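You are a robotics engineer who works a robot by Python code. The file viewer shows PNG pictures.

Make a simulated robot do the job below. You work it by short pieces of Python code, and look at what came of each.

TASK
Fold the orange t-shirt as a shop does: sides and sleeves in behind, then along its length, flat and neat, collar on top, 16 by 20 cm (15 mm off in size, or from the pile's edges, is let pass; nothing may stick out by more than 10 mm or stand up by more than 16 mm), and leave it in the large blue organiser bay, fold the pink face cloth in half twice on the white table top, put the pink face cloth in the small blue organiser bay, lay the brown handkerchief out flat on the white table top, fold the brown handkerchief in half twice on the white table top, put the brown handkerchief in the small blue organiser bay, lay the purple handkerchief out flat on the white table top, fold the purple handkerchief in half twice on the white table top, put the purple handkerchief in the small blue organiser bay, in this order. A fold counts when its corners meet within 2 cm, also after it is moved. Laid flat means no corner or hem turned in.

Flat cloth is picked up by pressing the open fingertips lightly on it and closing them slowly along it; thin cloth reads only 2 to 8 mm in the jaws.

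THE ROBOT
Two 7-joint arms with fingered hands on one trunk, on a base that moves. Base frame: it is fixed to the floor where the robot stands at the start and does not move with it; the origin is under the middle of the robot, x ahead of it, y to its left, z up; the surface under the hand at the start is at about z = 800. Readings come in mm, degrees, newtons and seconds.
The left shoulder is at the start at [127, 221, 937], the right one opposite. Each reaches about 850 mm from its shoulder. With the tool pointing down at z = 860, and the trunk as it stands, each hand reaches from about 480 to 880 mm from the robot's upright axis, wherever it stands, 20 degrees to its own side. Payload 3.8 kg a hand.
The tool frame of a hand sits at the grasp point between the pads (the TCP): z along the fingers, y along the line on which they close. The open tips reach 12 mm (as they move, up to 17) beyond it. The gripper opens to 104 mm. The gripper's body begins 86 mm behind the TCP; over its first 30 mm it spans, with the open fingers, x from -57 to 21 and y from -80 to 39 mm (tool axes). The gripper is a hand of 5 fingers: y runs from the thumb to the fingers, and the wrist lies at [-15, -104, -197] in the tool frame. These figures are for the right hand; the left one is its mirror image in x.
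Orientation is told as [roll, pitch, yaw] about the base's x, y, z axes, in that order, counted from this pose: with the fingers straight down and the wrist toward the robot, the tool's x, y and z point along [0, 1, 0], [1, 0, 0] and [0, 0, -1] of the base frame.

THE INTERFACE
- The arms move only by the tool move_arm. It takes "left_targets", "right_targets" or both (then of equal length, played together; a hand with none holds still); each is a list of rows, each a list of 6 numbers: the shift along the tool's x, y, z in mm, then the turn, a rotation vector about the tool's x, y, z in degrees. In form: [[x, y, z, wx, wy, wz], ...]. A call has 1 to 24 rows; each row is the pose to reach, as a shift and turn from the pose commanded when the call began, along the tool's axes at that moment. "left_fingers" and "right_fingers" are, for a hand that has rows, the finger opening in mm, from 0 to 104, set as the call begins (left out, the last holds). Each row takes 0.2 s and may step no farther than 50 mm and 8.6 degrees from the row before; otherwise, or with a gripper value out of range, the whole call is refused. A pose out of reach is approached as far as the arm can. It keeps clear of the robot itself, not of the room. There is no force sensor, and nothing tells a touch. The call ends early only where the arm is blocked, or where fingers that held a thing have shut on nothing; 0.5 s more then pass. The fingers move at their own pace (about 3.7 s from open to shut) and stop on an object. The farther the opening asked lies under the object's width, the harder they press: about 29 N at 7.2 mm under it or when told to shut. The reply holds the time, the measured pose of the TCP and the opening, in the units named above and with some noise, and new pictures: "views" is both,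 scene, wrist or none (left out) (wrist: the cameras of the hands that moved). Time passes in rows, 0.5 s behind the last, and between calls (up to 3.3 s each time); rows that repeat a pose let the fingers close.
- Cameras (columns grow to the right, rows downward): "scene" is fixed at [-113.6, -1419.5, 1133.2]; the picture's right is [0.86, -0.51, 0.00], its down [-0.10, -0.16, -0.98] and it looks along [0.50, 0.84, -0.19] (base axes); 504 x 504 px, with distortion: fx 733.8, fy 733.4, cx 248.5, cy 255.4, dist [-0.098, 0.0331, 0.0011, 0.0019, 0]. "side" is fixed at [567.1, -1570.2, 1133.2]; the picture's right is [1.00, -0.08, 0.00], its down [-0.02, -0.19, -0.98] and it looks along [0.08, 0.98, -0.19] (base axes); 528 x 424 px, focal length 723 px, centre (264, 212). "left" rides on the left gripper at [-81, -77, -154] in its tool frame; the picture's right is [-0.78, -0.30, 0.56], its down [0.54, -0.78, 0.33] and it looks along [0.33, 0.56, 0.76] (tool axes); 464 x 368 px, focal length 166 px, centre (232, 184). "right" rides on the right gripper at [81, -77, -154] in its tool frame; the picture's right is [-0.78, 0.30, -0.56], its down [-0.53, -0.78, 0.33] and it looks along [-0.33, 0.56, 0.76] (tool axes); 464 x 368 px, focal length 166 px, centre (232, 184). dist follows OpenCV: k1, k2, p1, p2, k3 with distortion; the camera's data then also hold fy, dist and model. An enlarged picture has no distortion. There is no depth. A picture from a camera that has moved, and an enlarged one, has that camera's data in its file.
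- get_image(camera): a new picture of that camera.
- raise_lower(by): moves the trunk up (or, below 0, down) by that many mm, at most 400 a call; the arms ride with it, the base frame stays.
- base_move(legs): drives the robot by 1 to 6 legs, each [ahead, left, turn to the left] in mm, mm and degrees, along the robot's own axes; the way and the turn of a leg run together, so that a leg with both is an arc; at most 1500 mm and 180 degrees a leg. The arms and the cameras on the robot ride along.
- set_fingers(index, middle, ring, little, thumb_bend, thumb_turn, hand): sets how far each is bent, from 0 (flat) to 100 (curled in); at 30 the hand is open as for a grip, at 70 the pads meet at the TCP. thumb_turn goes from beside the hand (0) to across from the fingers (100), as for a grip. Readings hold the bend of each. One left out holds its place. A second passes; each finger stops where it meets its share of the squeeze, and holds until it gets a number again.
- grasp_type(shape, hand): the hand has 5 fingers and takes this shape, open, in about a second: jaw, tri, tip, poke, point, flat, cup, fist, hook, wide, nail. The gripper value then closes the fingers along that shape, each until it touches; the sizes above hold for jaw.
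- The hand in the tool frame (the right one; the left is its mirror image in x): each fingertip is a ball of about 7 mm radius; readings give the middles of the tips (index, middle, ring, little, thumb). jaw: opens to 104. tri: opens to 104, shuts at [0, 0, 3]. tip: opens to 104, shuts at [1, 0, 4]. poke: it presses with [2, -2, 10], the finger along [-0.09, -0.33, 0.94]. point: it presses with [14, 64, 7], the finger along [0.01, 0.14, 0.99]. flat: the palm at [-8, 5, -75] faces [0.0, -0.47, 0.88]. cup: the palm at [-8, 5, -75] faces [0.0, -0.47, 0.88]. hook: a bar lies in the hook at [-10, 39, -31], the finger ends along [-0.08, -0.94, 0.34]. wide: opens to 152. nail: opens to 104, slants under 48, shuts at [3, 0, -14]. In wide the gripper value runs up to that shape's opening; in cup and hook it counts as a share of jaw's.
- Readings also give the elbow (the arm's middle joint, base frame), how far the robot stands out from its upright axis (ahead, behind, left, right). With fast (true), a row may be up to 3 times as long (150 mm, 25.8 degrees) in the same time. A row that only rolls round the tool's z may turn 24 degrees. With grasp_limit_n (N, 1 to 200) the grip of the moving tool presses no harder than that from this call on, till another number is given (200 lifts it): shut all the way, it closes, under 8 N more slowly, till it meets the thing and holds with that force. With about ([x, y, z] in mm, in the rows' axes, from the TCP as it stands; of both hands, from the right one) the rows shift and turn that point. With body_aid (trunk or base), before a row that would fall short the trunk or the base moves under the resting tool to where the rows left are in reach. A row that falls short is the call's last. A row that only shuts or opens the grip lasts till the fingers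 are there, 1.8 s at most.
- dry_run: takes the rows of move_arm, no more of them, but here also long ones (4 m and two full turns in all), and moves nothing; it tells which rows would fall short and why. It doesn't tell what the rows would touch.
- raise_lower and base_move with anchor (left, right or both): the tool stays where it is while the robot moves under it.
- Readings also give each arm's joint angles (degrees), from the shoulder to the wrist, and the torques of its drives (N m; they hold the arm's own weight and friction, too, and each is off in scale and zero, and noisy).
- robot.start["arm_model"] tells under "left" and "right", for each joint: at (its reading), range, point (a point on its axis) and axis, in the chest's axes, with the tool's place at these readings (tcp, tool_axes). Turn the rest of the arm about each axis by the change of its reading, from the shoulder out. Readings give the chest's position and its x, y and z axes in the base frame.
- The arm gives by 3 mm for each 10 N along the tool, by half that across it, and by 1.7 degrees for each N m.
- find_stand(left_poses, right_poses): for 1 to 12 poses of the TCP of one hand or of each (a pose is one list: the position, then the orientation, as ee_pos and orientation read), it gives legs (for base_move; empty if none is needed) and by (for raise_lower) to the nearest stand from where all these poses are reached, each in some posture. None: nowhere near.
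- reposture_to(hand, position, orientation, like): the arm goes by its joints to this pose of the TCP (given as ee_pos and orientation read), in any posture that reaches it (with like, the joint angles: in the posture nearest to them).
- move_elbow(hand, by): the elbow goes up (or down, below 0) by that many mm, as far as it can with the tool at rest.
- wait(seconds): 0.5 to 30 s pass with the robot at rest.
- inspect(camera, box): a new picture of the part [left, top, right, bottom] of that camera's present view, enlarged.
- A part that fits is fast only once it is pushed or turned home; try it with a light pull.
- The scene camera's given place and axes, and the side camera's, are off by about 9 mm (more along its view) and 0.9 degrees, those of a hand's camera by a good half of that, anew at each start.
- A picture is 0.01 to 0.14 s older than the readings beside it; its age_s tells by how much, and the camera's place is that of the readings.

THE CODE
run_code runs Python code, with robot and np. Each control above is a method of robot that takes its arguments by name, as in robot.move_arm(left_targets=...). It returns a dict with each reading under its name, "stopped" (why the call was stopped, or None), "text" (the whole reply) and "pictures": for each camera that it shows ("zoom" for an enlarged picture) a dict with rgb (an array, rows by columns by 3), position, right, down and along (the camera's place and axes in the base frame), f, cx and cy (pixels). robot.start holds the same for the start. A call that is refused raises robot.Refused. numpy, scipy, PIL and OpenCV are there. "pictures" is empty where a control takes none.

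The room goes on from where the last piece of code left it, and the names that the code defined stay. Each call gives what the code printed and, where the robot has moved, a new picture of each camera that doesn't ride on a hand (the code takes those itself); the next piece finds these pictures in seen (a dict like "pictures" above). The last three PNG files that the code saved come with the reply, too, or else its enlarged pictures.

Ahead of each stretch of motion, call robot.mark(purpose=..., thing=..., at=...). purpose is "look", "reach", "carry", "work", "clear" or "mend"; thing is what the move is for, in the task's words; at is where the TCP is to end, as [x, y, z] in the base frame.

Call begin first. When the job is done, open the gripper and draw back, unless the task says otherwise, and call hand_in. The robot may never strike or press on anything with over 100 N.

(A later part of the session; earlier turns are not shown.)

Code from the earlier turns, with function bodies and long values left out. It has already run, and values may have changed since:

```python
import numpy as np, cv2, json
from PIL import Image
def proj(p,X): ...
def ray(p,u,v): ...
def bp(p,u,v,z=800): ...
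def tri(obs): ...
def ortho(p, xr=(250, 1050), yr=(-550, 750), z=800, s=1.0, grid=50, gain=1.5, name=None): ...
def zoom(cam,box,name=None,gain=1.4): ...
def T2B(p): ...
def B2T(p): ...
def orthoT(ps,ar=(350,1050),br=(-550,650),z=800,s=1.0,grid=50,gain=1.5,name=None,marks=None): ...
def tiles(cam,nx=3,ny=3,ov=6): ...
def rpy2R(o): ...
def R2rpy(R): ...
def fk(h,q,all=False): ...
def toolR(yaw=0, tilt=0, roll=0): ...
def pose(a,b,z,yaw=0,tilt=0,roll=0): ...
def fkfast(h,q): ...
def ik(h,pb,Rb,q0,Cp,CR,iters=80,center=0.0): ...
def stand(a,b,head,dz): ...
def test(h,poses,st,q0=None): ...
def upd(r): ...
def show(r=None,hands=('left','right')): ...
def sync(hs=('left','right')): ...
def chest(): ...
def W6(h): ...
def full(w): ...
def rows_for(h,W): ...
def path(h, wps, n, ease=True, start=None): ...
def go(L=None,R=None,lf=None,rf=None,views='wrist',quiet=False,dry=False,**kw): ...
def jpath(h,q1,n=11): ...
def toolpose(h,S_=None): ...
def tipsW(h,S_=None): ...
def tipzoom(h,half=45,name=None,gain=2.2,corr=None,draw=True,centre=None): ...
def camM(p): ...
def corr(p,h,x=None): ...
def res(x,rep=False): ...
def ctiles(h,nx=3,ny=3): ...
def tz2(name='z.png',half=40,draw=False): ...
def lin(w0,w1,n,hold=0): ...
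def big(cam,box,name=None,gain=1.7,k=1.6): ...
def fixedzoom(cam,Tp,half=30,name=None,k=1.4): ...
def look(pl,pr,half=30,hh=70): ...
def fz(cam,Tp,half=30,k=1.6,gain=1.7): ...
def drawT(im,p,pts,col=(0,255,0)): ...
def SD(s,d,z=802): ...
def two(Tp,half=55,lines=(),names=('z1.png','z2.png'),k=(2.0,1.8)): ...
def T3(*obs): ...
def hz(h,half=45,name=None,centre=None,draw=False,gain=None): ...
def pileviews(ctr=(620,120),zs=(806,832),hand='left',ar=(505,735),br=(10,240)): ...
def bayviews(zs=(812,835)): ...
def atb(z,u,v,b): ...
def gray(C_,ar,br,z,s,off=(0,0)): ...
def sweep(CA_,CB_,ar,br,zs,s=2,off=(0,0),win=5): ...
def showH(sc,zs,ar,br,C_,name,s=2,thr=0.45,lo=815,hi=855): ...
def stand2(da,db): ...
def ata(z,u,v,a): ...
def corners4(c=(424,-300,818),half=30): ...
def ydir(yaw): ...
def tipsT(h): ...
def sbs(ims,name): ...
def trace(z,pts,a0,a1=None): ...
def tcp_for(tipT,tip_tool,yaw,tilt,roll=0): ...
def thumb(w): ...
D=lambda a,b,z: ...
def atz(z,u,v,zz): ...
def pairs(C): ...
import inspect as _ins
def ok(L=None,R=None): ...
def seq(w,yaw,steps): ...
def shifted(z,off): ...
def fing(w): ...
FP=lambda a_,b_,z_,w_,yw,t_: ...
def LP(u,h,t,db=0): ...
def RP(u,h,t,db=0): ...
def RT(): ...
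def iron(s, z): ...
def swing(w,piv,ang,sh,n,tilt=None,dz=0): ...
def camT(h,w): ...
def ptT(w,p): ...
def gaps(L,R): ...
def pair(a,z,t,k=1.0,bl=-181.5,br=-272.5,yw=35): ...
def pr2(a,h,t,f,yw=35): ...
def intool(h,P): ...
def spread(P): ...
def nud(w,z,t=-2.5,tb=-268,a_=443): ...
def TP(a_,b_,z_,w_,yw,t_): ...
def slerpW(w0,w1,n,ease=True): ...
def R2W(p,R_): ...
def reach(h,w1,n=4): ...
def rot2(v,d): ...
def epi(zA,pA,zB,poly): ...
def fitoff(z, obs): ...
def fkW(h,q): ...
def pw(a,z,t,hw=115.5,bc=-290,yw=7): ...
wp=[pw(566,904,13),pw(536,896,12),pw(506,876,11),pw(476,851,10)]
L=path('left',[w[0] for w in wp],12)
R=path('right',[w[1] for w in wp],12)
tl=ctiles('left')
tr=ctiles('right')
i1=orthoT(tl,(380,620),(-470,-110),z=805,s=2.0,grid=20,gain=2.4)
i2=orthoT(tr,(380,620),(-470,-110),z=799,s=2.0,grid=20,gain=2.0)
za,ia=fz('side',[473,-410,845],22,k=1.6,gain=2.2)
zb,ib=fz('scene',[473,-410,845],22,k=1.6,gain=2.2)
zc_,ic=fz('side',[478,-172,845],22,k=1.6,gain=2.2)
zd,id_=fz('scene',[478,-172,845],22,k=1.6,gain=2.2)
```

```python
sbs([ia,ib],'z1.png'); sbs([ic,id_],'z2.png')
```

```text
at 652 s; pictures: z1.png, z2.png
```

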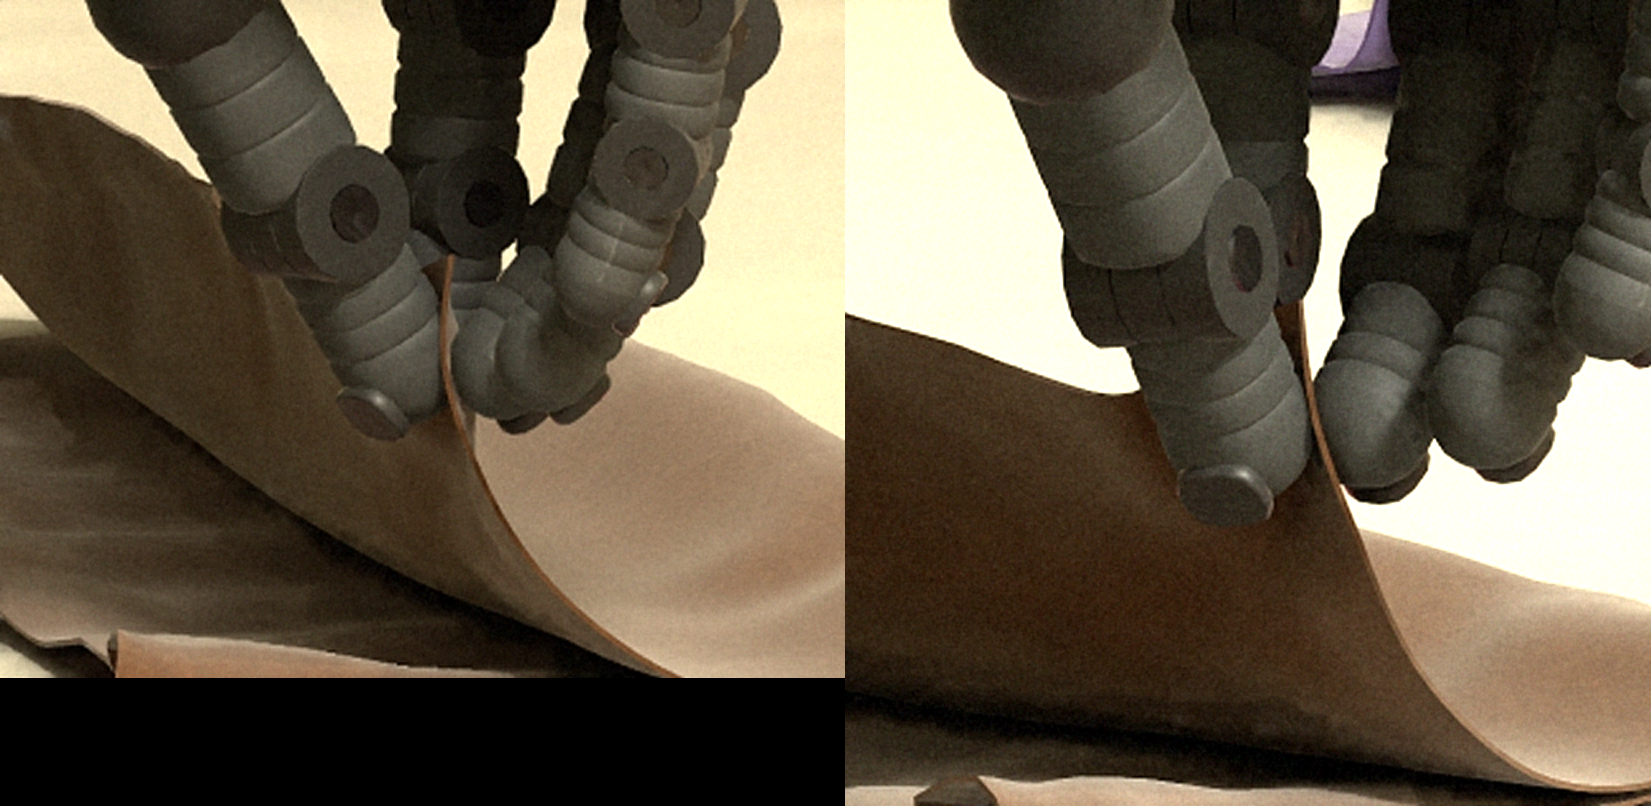

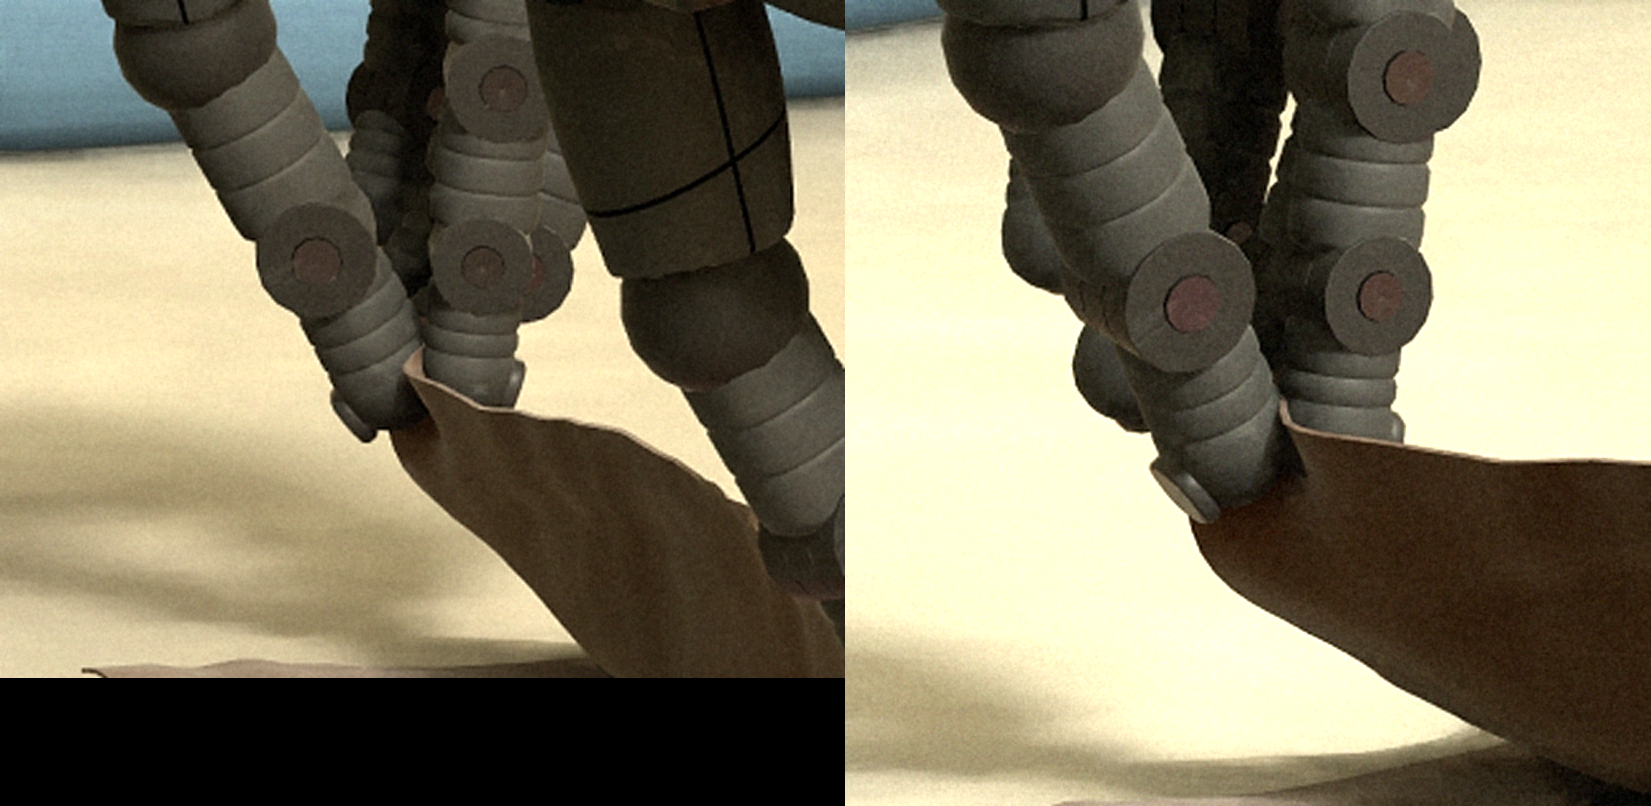

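```python
robot.mark(purpose="work",thing="brown handkerchief",at=T2B([446,-174,819]).tolist())
L=path('left',[[460,-174.3,835,-7,8.5,0],[446.5,-174,819,-7,7,0]],6); R=path('right',[[459,-405.5,829,7,8.5,0],[449.5,-405.5,814,7,7,0]],6)
print(ok(L,R),gaps(L,R))
r=go(L,R)
za,ia=fz('side',[445,-410,812],26,k=1.6,gain=2.0); zb,ib=fz('scene',[445,-410,812],26,k=1.4,gain=2.0)
zc_,ic=fz('side',[445,-172,812],26,k=1.6,gain=2.0); zd,id_=fz('scene',[445,-172,812],26,k=1.4,gain=2.0)
sbs([ia,ib],'z1.png'); sbs([ic,id_],'z2.png')
tl=ctiles('left'); tr=ctiles('right')
i1=orthoT(tl,(380,620),(-470,-110),z=807,s=2.0,grid=20,gain=2.4)
i2=orthoT(tr,(380,620),(-470,-110),z=801,s=2.0,grid=20,gain=2.0)
sbs([i1,i2],'o.png')
```

```text
(True, 'every row is in reach\nleft fingertips at the last pose, as now bent (base frame): [[484.0, -26.0, 816.0], [478.0, -9.0, 815.0], [473.0, 7.0, 818.0], [470.0, 21.') [95, 95, 95, 94, 94, 94]
t 653.6 base [19.5, -305.4, 19.4] chest [45.9, -294.4, 1105.8] 11.4
left T [ 446.2 -174.8  820.1] rpyT [-0.  -7.2 -7.1] w 0.0 q [116, 48, -124, 122, 37, -55, 90] elb [ 196.  128. 1139.]
right T [ 448.1 -404.8  815. ] rpyT [ 0.1 -7.2  7.1] w 0.0 q [76, 53, -81, 121, 31, -68, 69] elb [ 172. -728. 1018.]
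    left meas-cmd [-0.3 -0.8  1.1] tips [[-7.7, 3.0, 3.6], [11.3, 1.1, 4.1], [27.8, 1.5, 1.0], [0.9, -7.1, 4.0]] tq [8.34, -0.53, 7.99, -0.6, -0.7, -0.15, -0.05]
    right meas-cmd [-1.4  0.7  1. ] tips [[7.1, 1.7, 3.7], [-11.1, 2.2, 5.1], [-27.5, 0.7, -0.4], [-1.0, -8.4, 3.8]] tq [9.68, 3.42, 9.79, 2.77, -0.9, 0.04, 0.1]
at 654 s; pictures: scene, side, z1.png, z2.png, o.png
```

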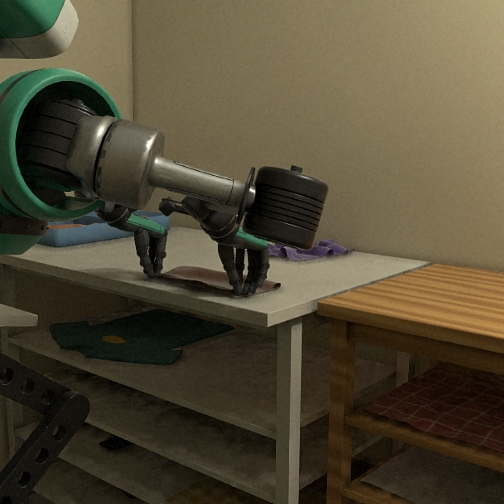

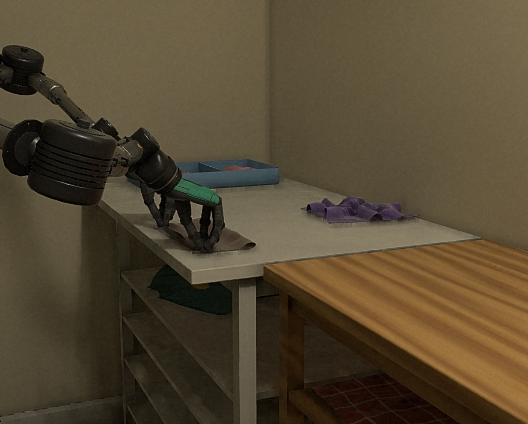

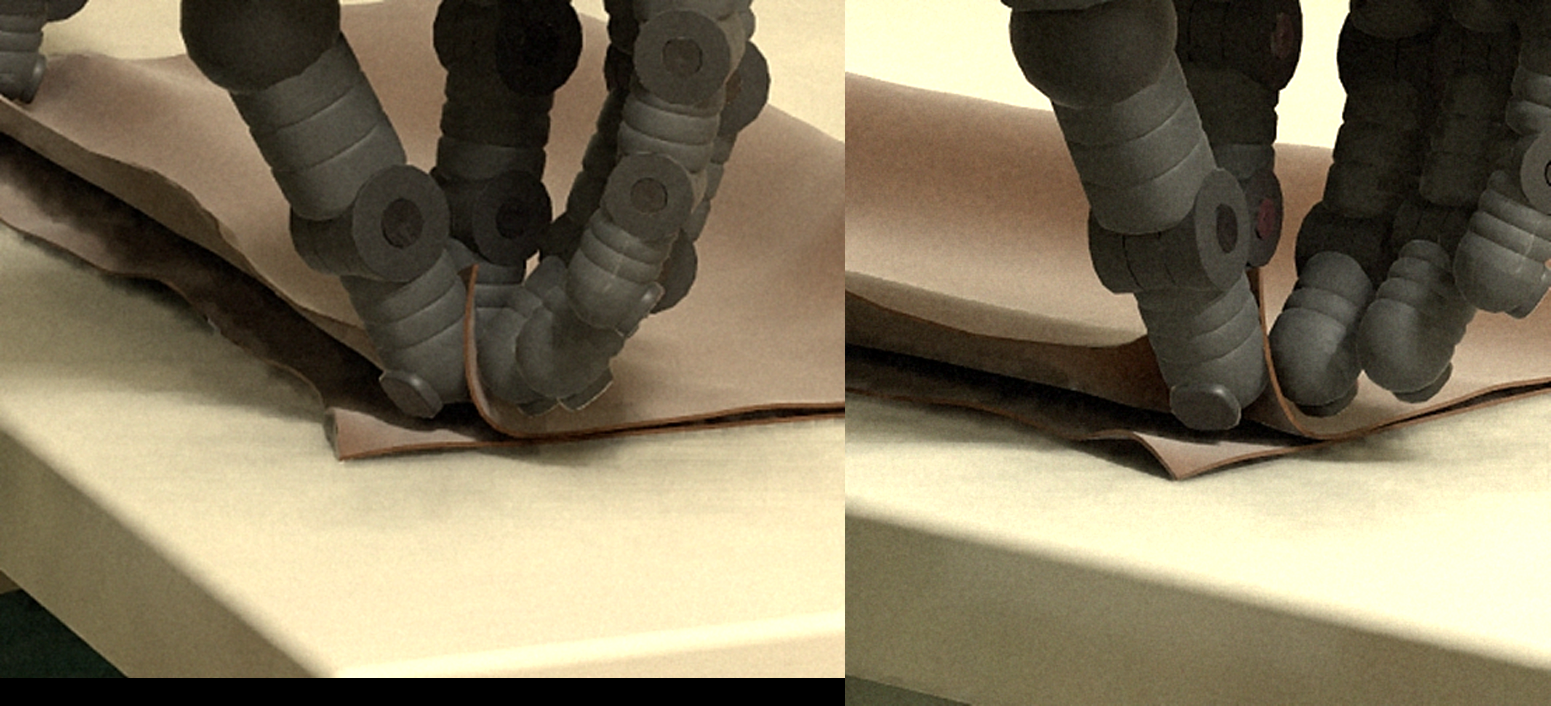

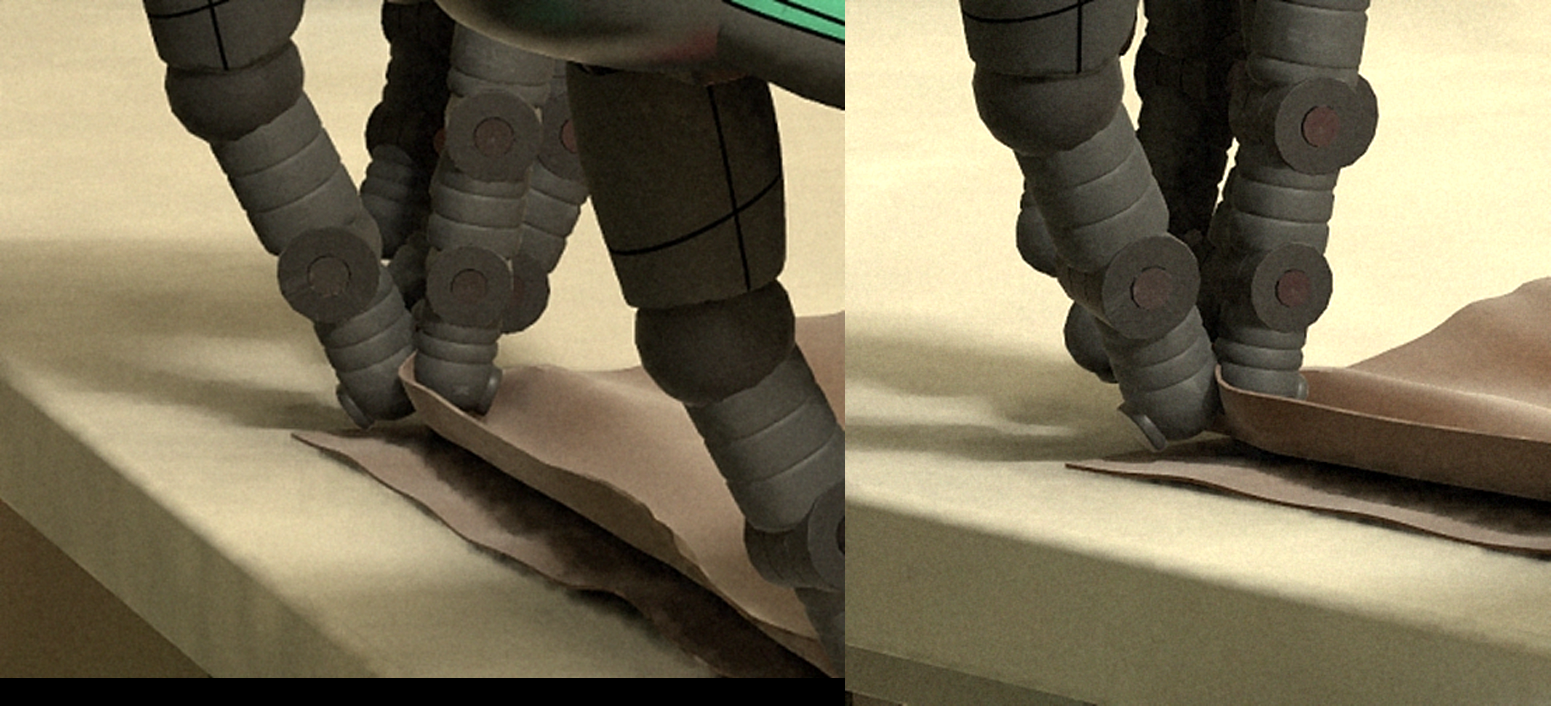

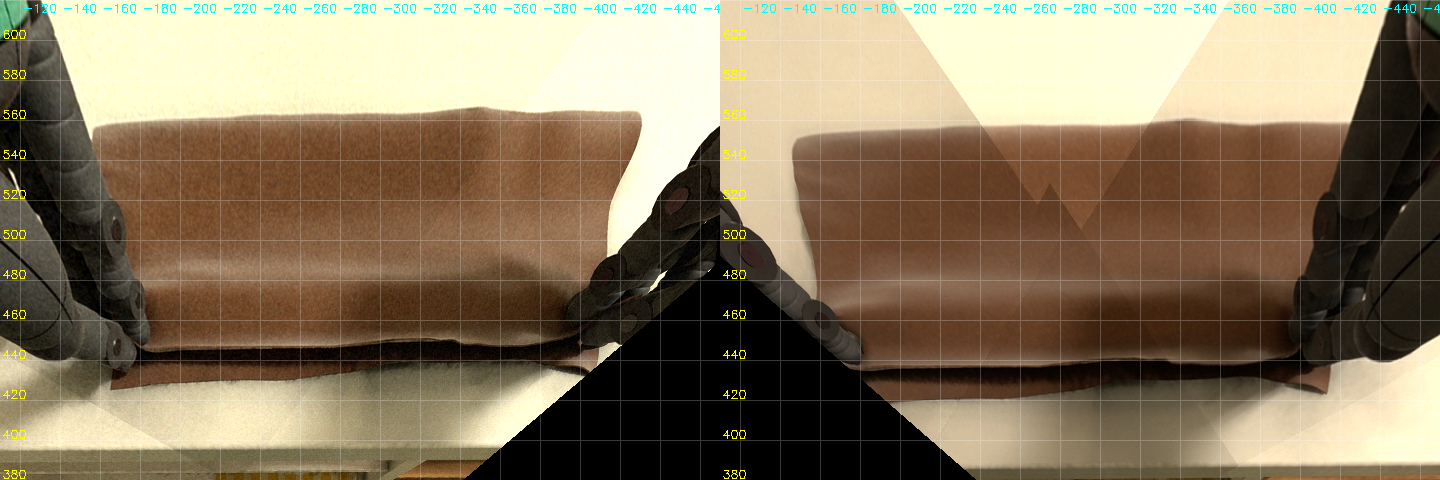

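```python
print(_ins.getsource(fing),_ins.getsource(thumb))
r=go([[442.5,-174,819,-7,7,0]],None,views=None,quiet=True)
robot.mark(purpose="clear",thing="brown handkerchief",at=T2B([440,-170,880]).tolist())
fl=ptT(W6('left'),fing(-9)); fr=ptT(W6('right'),fing(-9)); print(fl,fr)
L=[];R=[]
for i in range(1,9):
    w=min(34,-9+5.6*i); t=7-9*min(1,i/6); dz=max(0,i-2)*0.8
    L.append(FP(fl[0],fl[1],fl[2]+dz,w,-7,t)); R.append(FP(fr[0],fr[1],fr[2]+dz,w,7,t))
L2=path('left',[L[-1]+[0,0,16,0,1,0],[432,-160,885,-7,6,0]],6,start=L[-1]); R2=path('right',[R[-1]+[0,0,16,0,1,0],[430,-420,880,7,6,0]],6,start=R[-1])
L=list(L)+list(L2); R=list(R)+list(R2)
print(np.round(L,1)); print(ok(L,R),gaps(L,R))
```

```text
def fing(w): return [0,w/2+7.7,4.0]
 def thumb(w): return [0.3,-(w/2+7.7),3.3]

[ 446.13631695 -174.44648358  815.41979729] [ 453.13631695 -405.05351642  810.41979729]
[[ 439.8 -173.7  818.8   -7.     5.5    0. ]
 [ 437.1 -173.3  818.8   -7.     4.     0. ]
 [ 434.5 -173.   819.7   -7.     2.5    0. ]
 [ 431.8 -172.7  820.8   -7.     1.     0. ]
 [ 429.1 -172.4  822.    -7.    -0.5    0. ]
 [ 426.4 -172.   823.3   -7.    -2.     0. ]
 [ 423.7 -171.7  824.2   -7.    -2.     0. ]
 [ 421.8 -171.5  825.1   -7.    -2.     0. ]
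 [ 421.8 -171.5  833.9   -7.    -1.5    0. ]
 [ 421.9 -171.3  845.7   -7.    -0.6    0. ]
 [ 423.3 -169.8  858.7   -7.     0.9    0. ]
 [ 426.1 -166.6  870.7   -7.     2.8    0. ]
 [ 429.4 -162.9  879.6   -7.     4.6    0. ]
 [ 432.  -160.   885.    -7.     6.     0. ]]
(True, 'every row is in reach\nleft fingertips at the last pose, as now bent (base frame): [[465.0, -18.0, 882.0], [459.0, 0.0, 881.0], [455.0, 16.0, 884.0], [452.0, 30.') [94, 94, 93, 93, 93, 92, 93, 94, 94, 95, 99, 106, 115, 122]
at 654 s; pictures: scene, side
```

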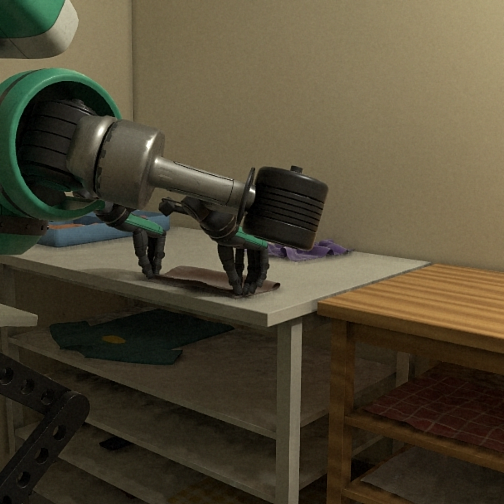

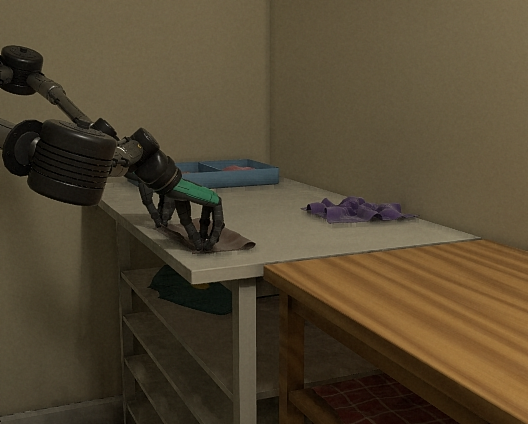

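```python
r=go(L[:9],R[:9],lf=34,rf=34)
za,ia=fz('side',[440,-410,812],26,k=1.6,gain=2.0); zb,ib=fz('scene',[440,-410,812],26,k=1.4,gain=2.0)
zc_,ic=fz('side',[440,-172,812],26,k=1.6,gain=2.0); zd,id_=fz('scene',[440,-172,812],26,k=1.4,gain=2.0)
sbs([ia,ib],'z1.png'); sbs([ic,id_],'z2.png')
tl=ctiles('left'); tr=ctiles('right')
i1=orthoT(tl,(380,620),(-470,-110),z=807,s=2.0,grid=20,gain=2.4)
i2=orthoT(tr,(380,620),(-470,-110),z=801,s=2.0,grid=20,gain=2.0)
sbs([i1,i2],'o.png')
```

```text
t 656.4 base [19.5, -305.4, 19.4] chest [46.3, -294.4, 1105.2] 11.4
left T [ 421.5 -172.   834.2] rpyT [ 0.1  1.7 -7. ] w 33.9 q [122, 48, -123, 122, 54, -56, 81] elb [ 190.  129. 1157.]
right T [ 427.9 -407.6  830. ] rpyT [0.1 1.7 7.1] w 34.2 q [79, 52, -78, 121, 44, -75, 64] elb [ 178. -727. 1028.]
    left meas-cmd [-0.3 -0.5  0.3] tips [[-6.9, 24.0, 4.4], [11.7, 23.8, 4.0], [28.1, 23.3, -0.7], [-0.1, -24.8, 2.9]] tq [8.24, -1.56, 8.85, -0.93, -0.83, 0.15, 0.04]
    right meas-cmd [-0.9  0.4  1.2] tips [[6.1, 24.1, 3.5], [-10.4, 24.1, 4.7], [-26.9, 23.7, 0.2], [0.0, -25.3, 2.9]] tq [10.42, 2.61, 10.22, 1.83, -0.65, 0.54, -0.03]
at 656 s; pictures: scene, side, z1.png, z2.png, o.png
```

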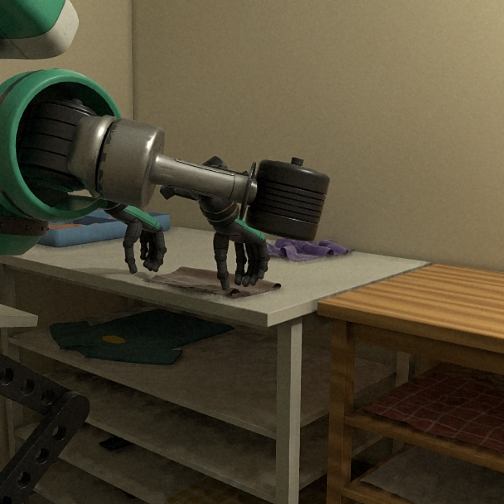

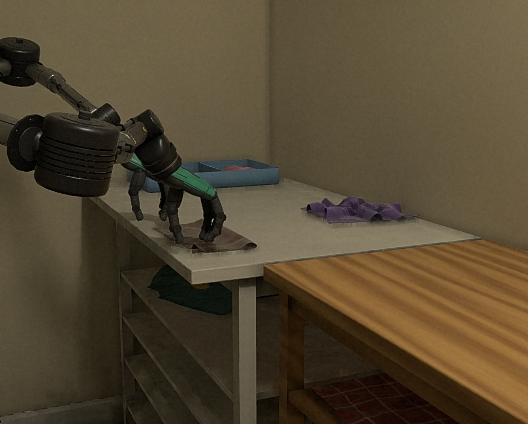

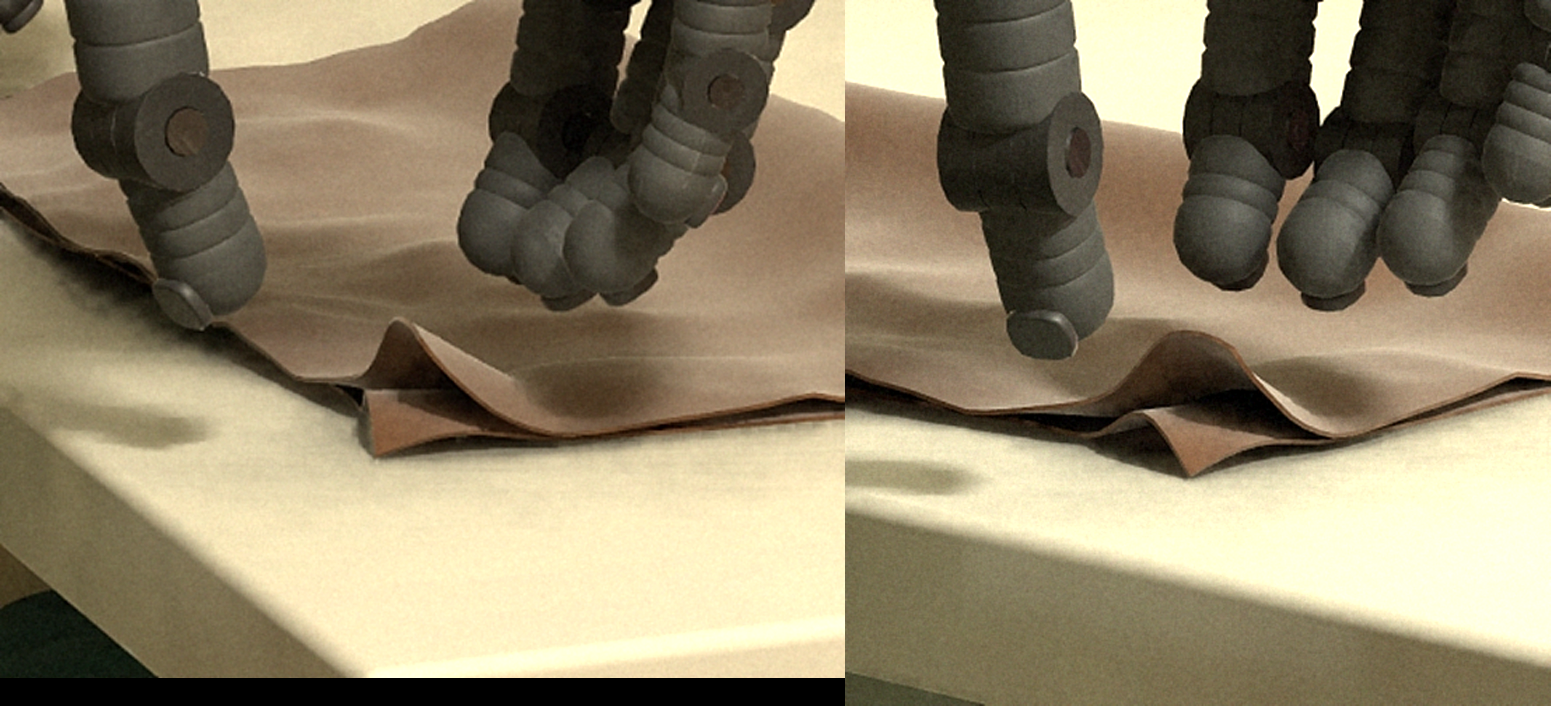

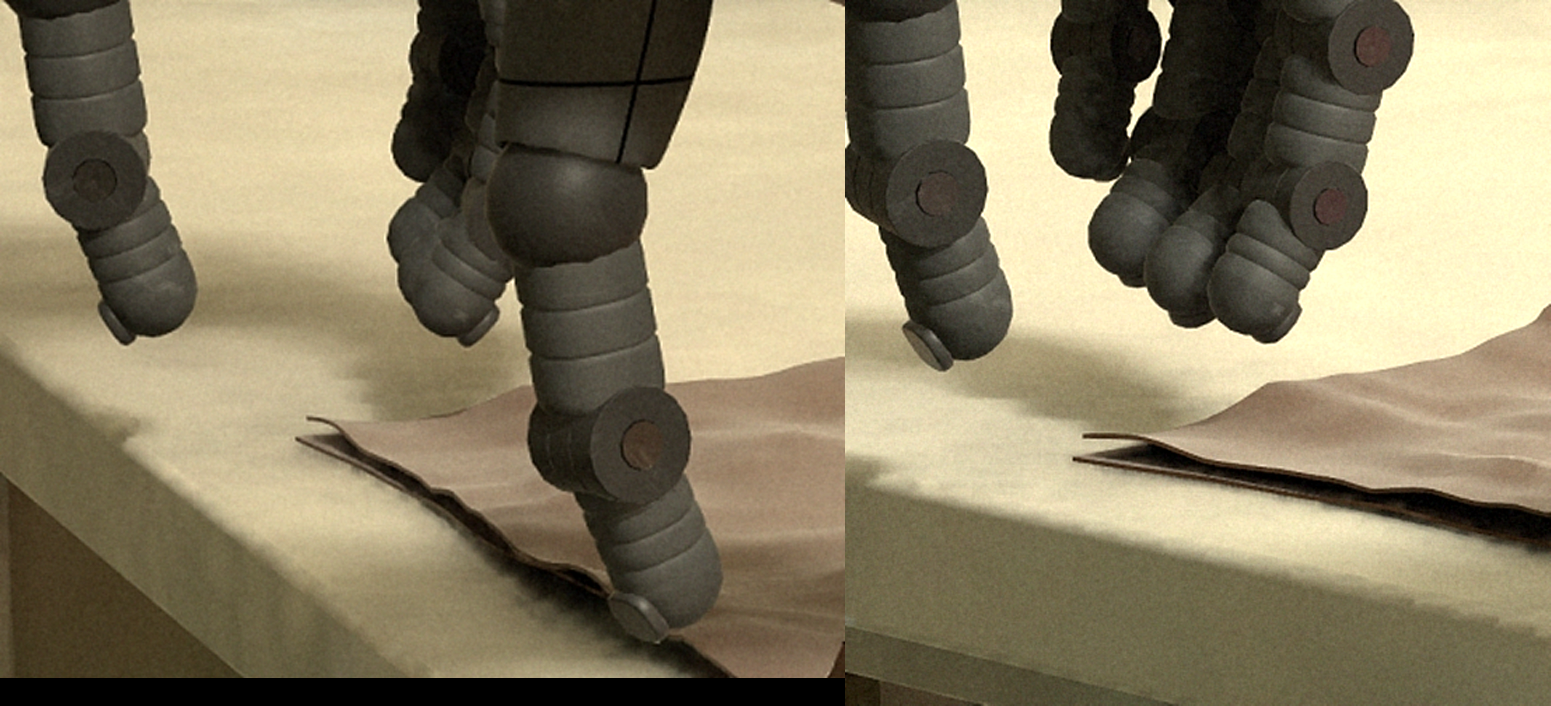

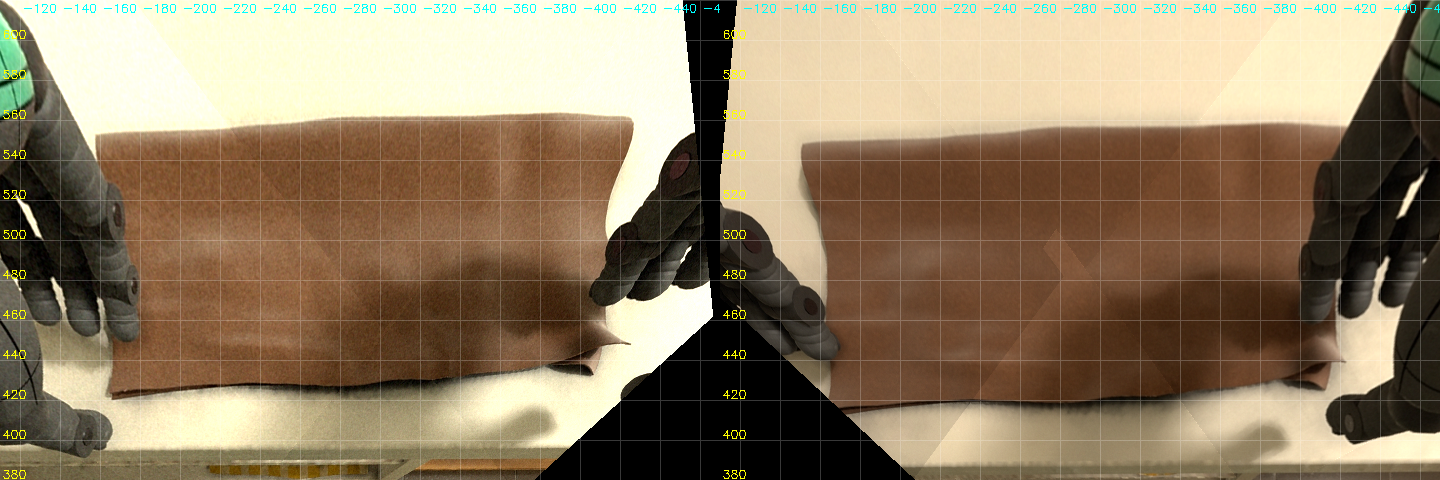

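```python
A_=T3((za,378,456),(zb,1190-845,476)); D_=T3((za,415,322),(zb,1238-845,347))
B_=T3((zc_,296,438),(zd,1074-845,458)); C_=T3((zc_,307,418),(zd,1084-845,435))
print(np.linalg.norm(A_-D_),np.linalg.norm(B_-C_))
L=path('left',[[418,-160,870,-10,4,0],[405,-90,905,-22,14,0],[395,-40,910,-28,20,0]],16)
R=path('right',[[432,-402,858,14,0,0],[465,-335,862,58,1.6,0],[484,-289,832,88,1.6,0],[484,-289,816,88,1.6,0]],16)
print(ok(L,R),gaps(L,R))
w=np.array([484,-289,807.6,88,1.6,0]); S=swing(w,(488,-289),-115,(15,0),20)
print(gaps([L[-1]]*20,S))
print(ok(None,list(R[::2])+[R[-1]]+S[1::2]))
```

```text
[ 429.6 -417.3  798.6] [array([-0.3, -2.5]), array([0.9, 2.2])]
[ 433.9 -422.2  817.9] [array([-0.6,  4.4]), array([ 0.4, -4.9])]
[ 418.5 -165.3  797.9] [array([-0.4, -1.4]), array([0.8, 1.2])]
[ 420.4 -165.6  801.2] [array([-0.4, -1.6]), array([0.8, 1.4])]
20.413777587278386 3.845281474586503
(True, 'every row is in reach\nleft fingertips at the last pose, as now bent (base frame): [[409.0, 80.0, 915.0], [412.0, 97.0, 915.0], [413.0, 114.0, 918.0], [413.0, 12') [97, 103, 110, 119, 132, 148, 169, 183, 184, 186, 186, 187, 190, 196, 204, 213]
[214, 214, 214, 215, 216, 217, 219, 222, 216, 201, 186, 173, 160, 150, 142, 137, 134, 133, 133, 135]
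(True, 'every row is in reach\nright fingertips at the last pose, as now bent (base frame): [[594.0, -103.0, 805.0], [591.0, -120.0, 805.0], [589.0, -136.0, 809.0], [588')
at 656 s; pictures: scene, side
```

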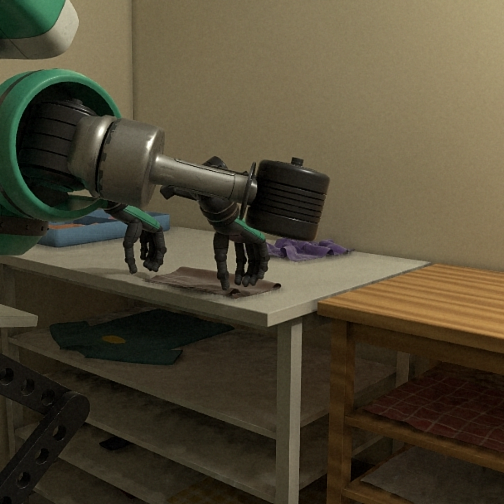

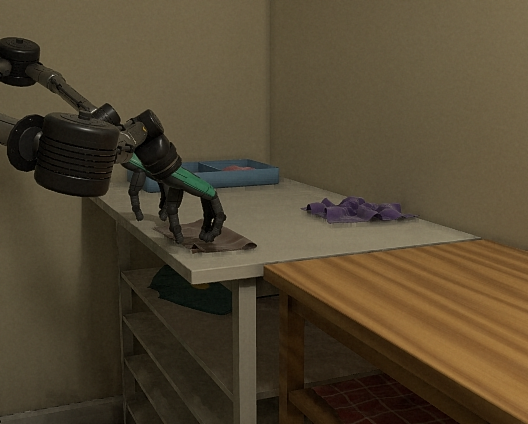

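```python
robot.mark(purpose="work",thing="brown handkerchief",at=T2B([412,-406,810]).tolist())
R=[[423,-407,821,7,-2,0],[416,-406.5,813,7,-2,0],[412,-406.5,809.7,7,-2,0],[412,-406.5,809.7,7,-2,0],[412,-406.5,817,7,-2,0],[414,-406,830,8,-2,0],[420,-404,846,11,-1,0]]
r=go(None,R)
za,ia=fz('side',[440,-410,812],26,k=1.6,gain=2.0); zb,ib=fz('scene',[440,-410,812],26,k=1.4,gain=2.0)
sbs([ia,ib],'z1.png')
```

```text
t 658.1 base [19.5, -305.4, 19.4] chest [45.9, -294.4, 1106.2] 11.4
right T [ 419.1 -403.7  847. ] rpyT [ 0.   0.8 10.9] w 34.2 q [81, 54, -78, 124, 46, -74, 61] elb [ 174. -731. 1036.]
    right meas-cmd [-0.9  0.3  1. ] tips [[6.1, 24.1, 3.5], [-10.4, 24.1, 4.7], [-26.9, 23.7, 0.2], [0.0, -25.3, 2.9]] tq [10.03, 1.83, 9.94, 1.91, -0.67, 0.39, -0.02]
at 658 s; pictures: scene, side, z1.png
```

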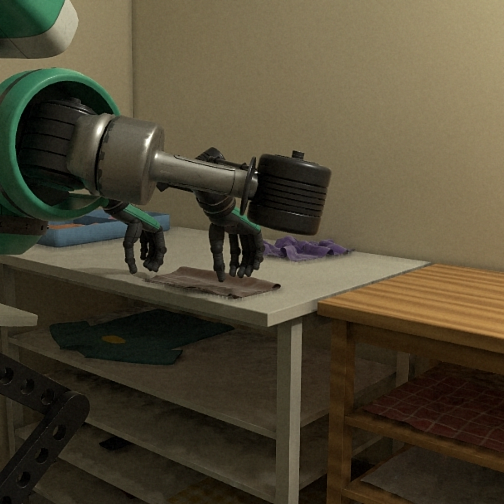

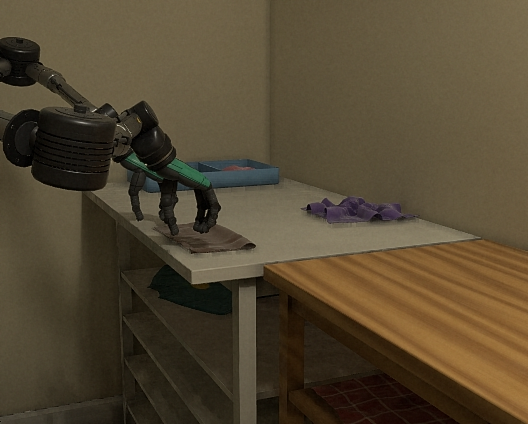

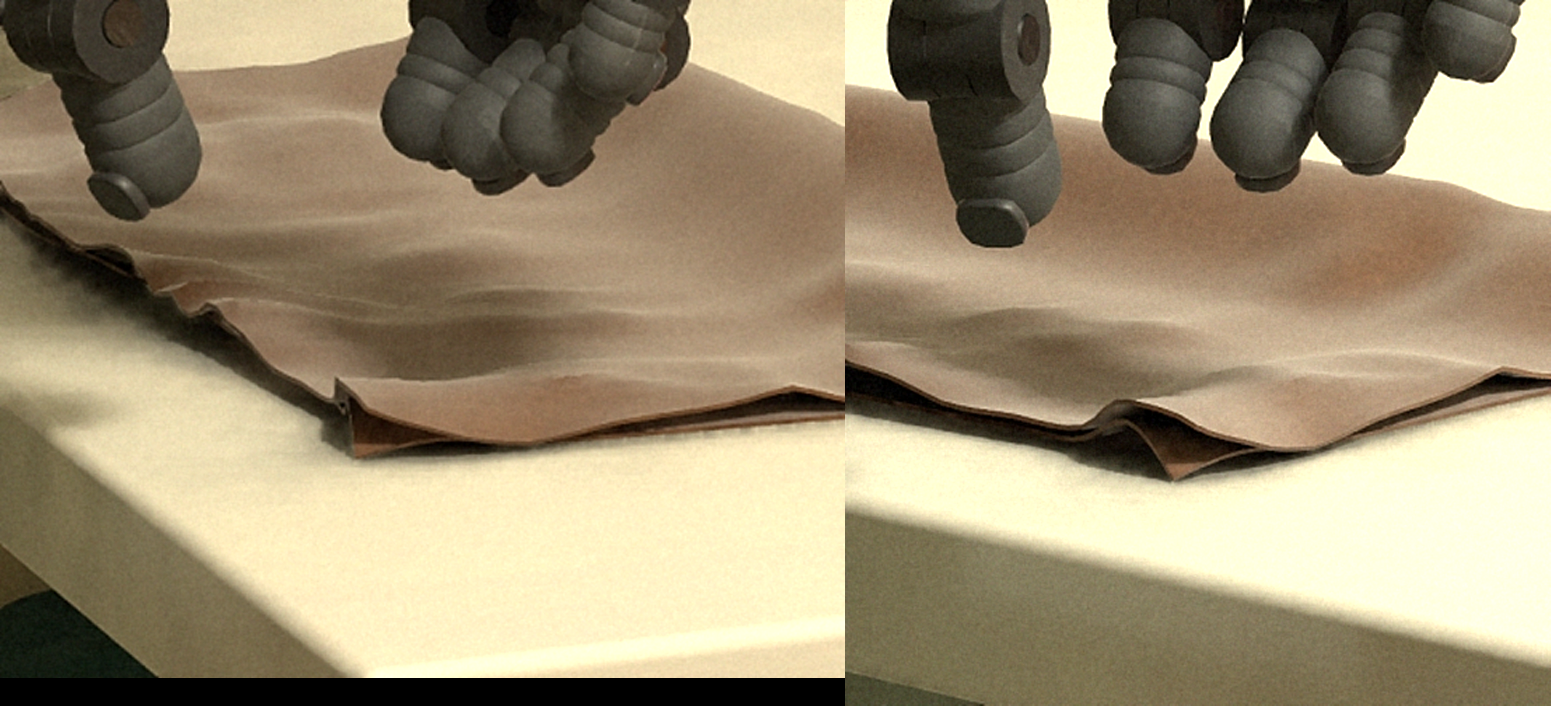

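```python
robot.mark(purpose="reach",thing="brown handkerchief",at=T2B([484,-289,816]).tolist())
L=path('left',[[418,-160,870,-10,4,0],[405,-95,900,-22,14,0],[395,-60,905,-28,20,0]],15)
R=path('right',[[455,-345,856,52,1,0],[482,-293,838,85,1.6,0],[484,-289,818,88,1.6,0]],15)
print(ok(L,R),gaps(L,R))
r=go(L,R,rf=100,lf=40)
tl=ctiles('left'); tr=ctiles('right')
i1=orthoT(tl,(380,620),(-470,-110),z=807,s=2.0,grid=20,gain=2.4)
i2=orthoT(tr,(380,620),(-470,-110),z=801,s=2.0,grid=20,gain=2.0)
sbs([i1,i2],'o.png')
zs,zc=two([490,-290,810],half=70,k=(1.8,1.6))
print(tipsT('right'))
```

```text
(True, 'every row is in reach\nleft fingertips at the last pose, as now bent (base frame): [[416.0, 61.0, 910.0], [418.0, 78.0, 910.0], [419.0, 95.0, 914.0], [420.0, 110') [99, 103, 110, 119, 132, 150, 169, 170, 171, 172, 175, 178, 182, 187, 193]
t 661.5 base [19.5, -305.4, 19.4] chest [46.2, -294.0, 1105.1] 11.4
left T [394.7 -59.6 905.8] rpyT [ -0.1 -19.9 -28. ] w 39.2 q [129, 96, -126, 135, 63, -32, 24] elb [ -13.  221. 1080.]
right T [ 483.2 -288.3  818.7] rpyT [ 0.1 -1.7 88.1] w 95.0 q [81, 27, -74, 76, 98, -64, -48] elb [ 248. -619. 1011.]
    left meas-cmd [-0.3  0.4  0.8] tips [[-5.9, 26.6, 3.3], [11.2, 26.5, 4.4], [27.2, 27.6, -0.2], [0.3, -28.4, 2.9]] tq [4.2, -3.79, 8.88, 0.39, -0.24, 0.69, 0.03]
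    right meas-cmd [-0.8  0.7  0.7] tips [[6.5, 55.4, 3.2], [-11.0, 57.6, 3.5], [-28.5, 57.4, -0.1], [-0.7, -58.2, 1.5]] tq [13.79, 2.24, 9.69, 3.48, 0.73, 0.66, 0.12]
[[ 478.49619764 -232.65326603  817.15626288]
 [ 496.05926088 -231.02584013  816.89113132]
 [ 513.54575375 -231.91189925  820.45307828]
 [ 528.25135958 -235.91280438  837.6306193 ]
 [ 481.92876342 -346.42968567  815.4728659 ]]
at 662 s; pictures: scene, side, o.png, z1.png, z2.png
```

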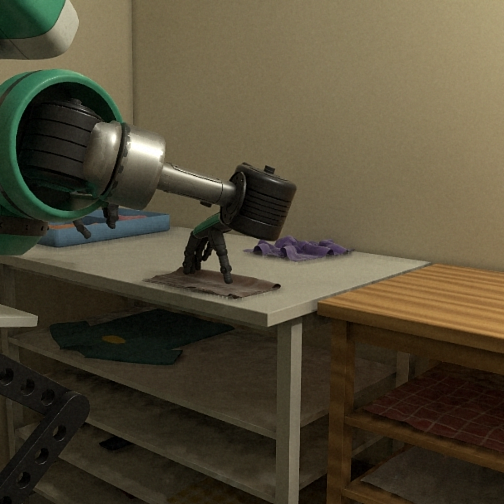

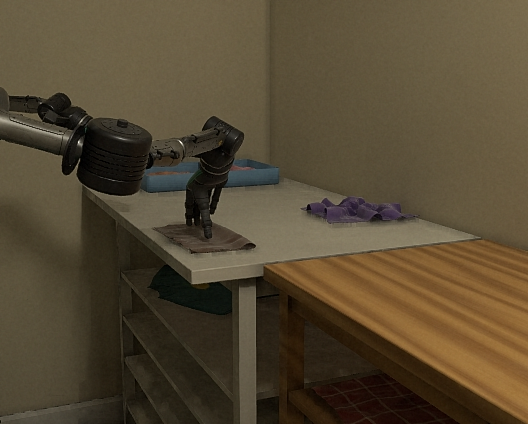

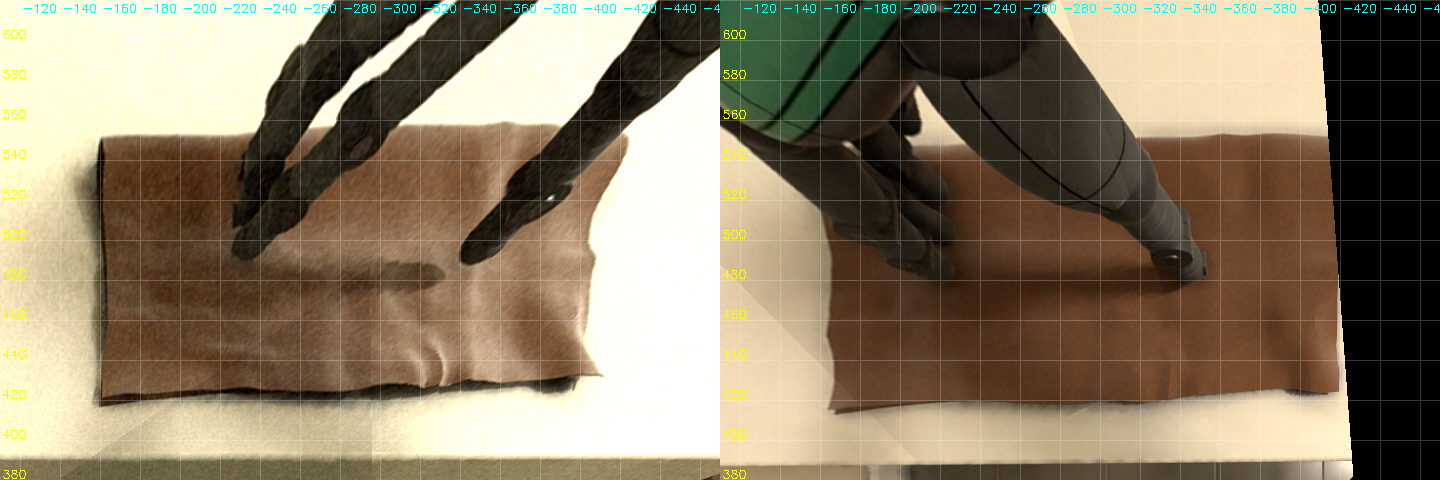

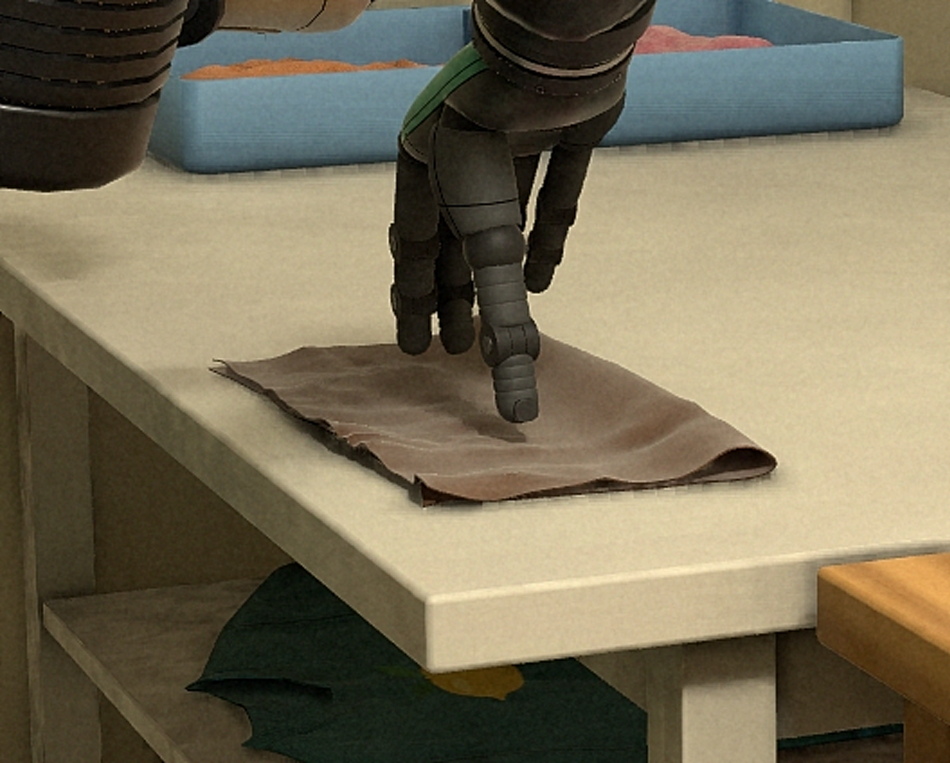

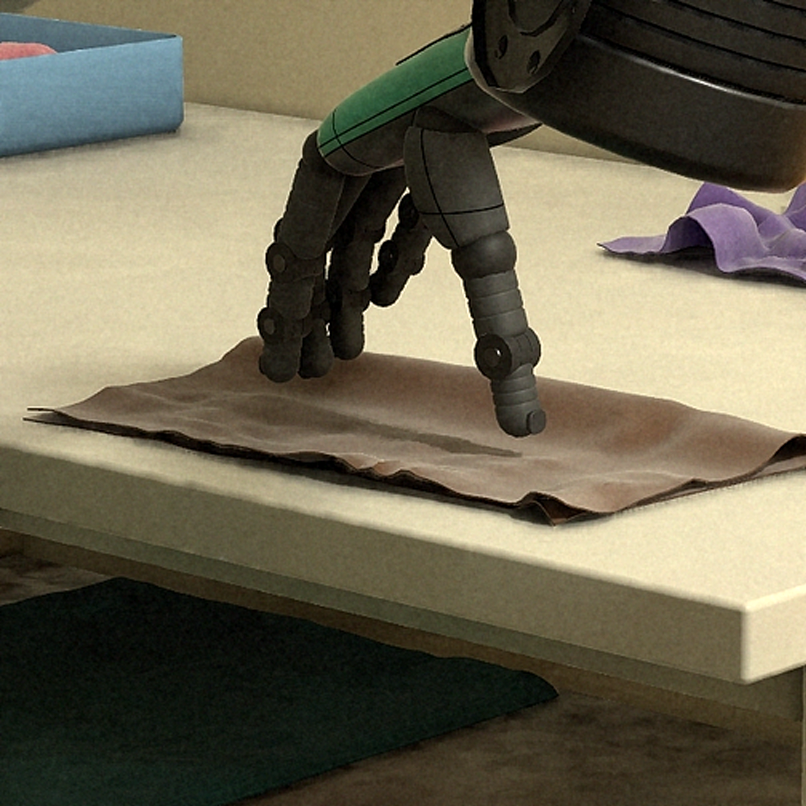

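```python
T3((zs,517,421),(zc,521,436)); T3((zs,413,355),(zc,278,381))
za,ia=fz('side',[487,-348,806],16,k=1.6,gain=2.0); zb,ib=fz('scene',[487,-348,806],16,k=1.4,gain=2.0)
sbs([ia,ib],'z1.png')
```

```text
[ 484.4 -349.6  808.7] [array([-0.2,  0.1]), array([ 0.3, -0.3])]
[ 483.1 -231.3  810.8] [array([-0.1, -1.2]), array([0.4, 1.2])]
at 662 s; pictures: z1.png
```

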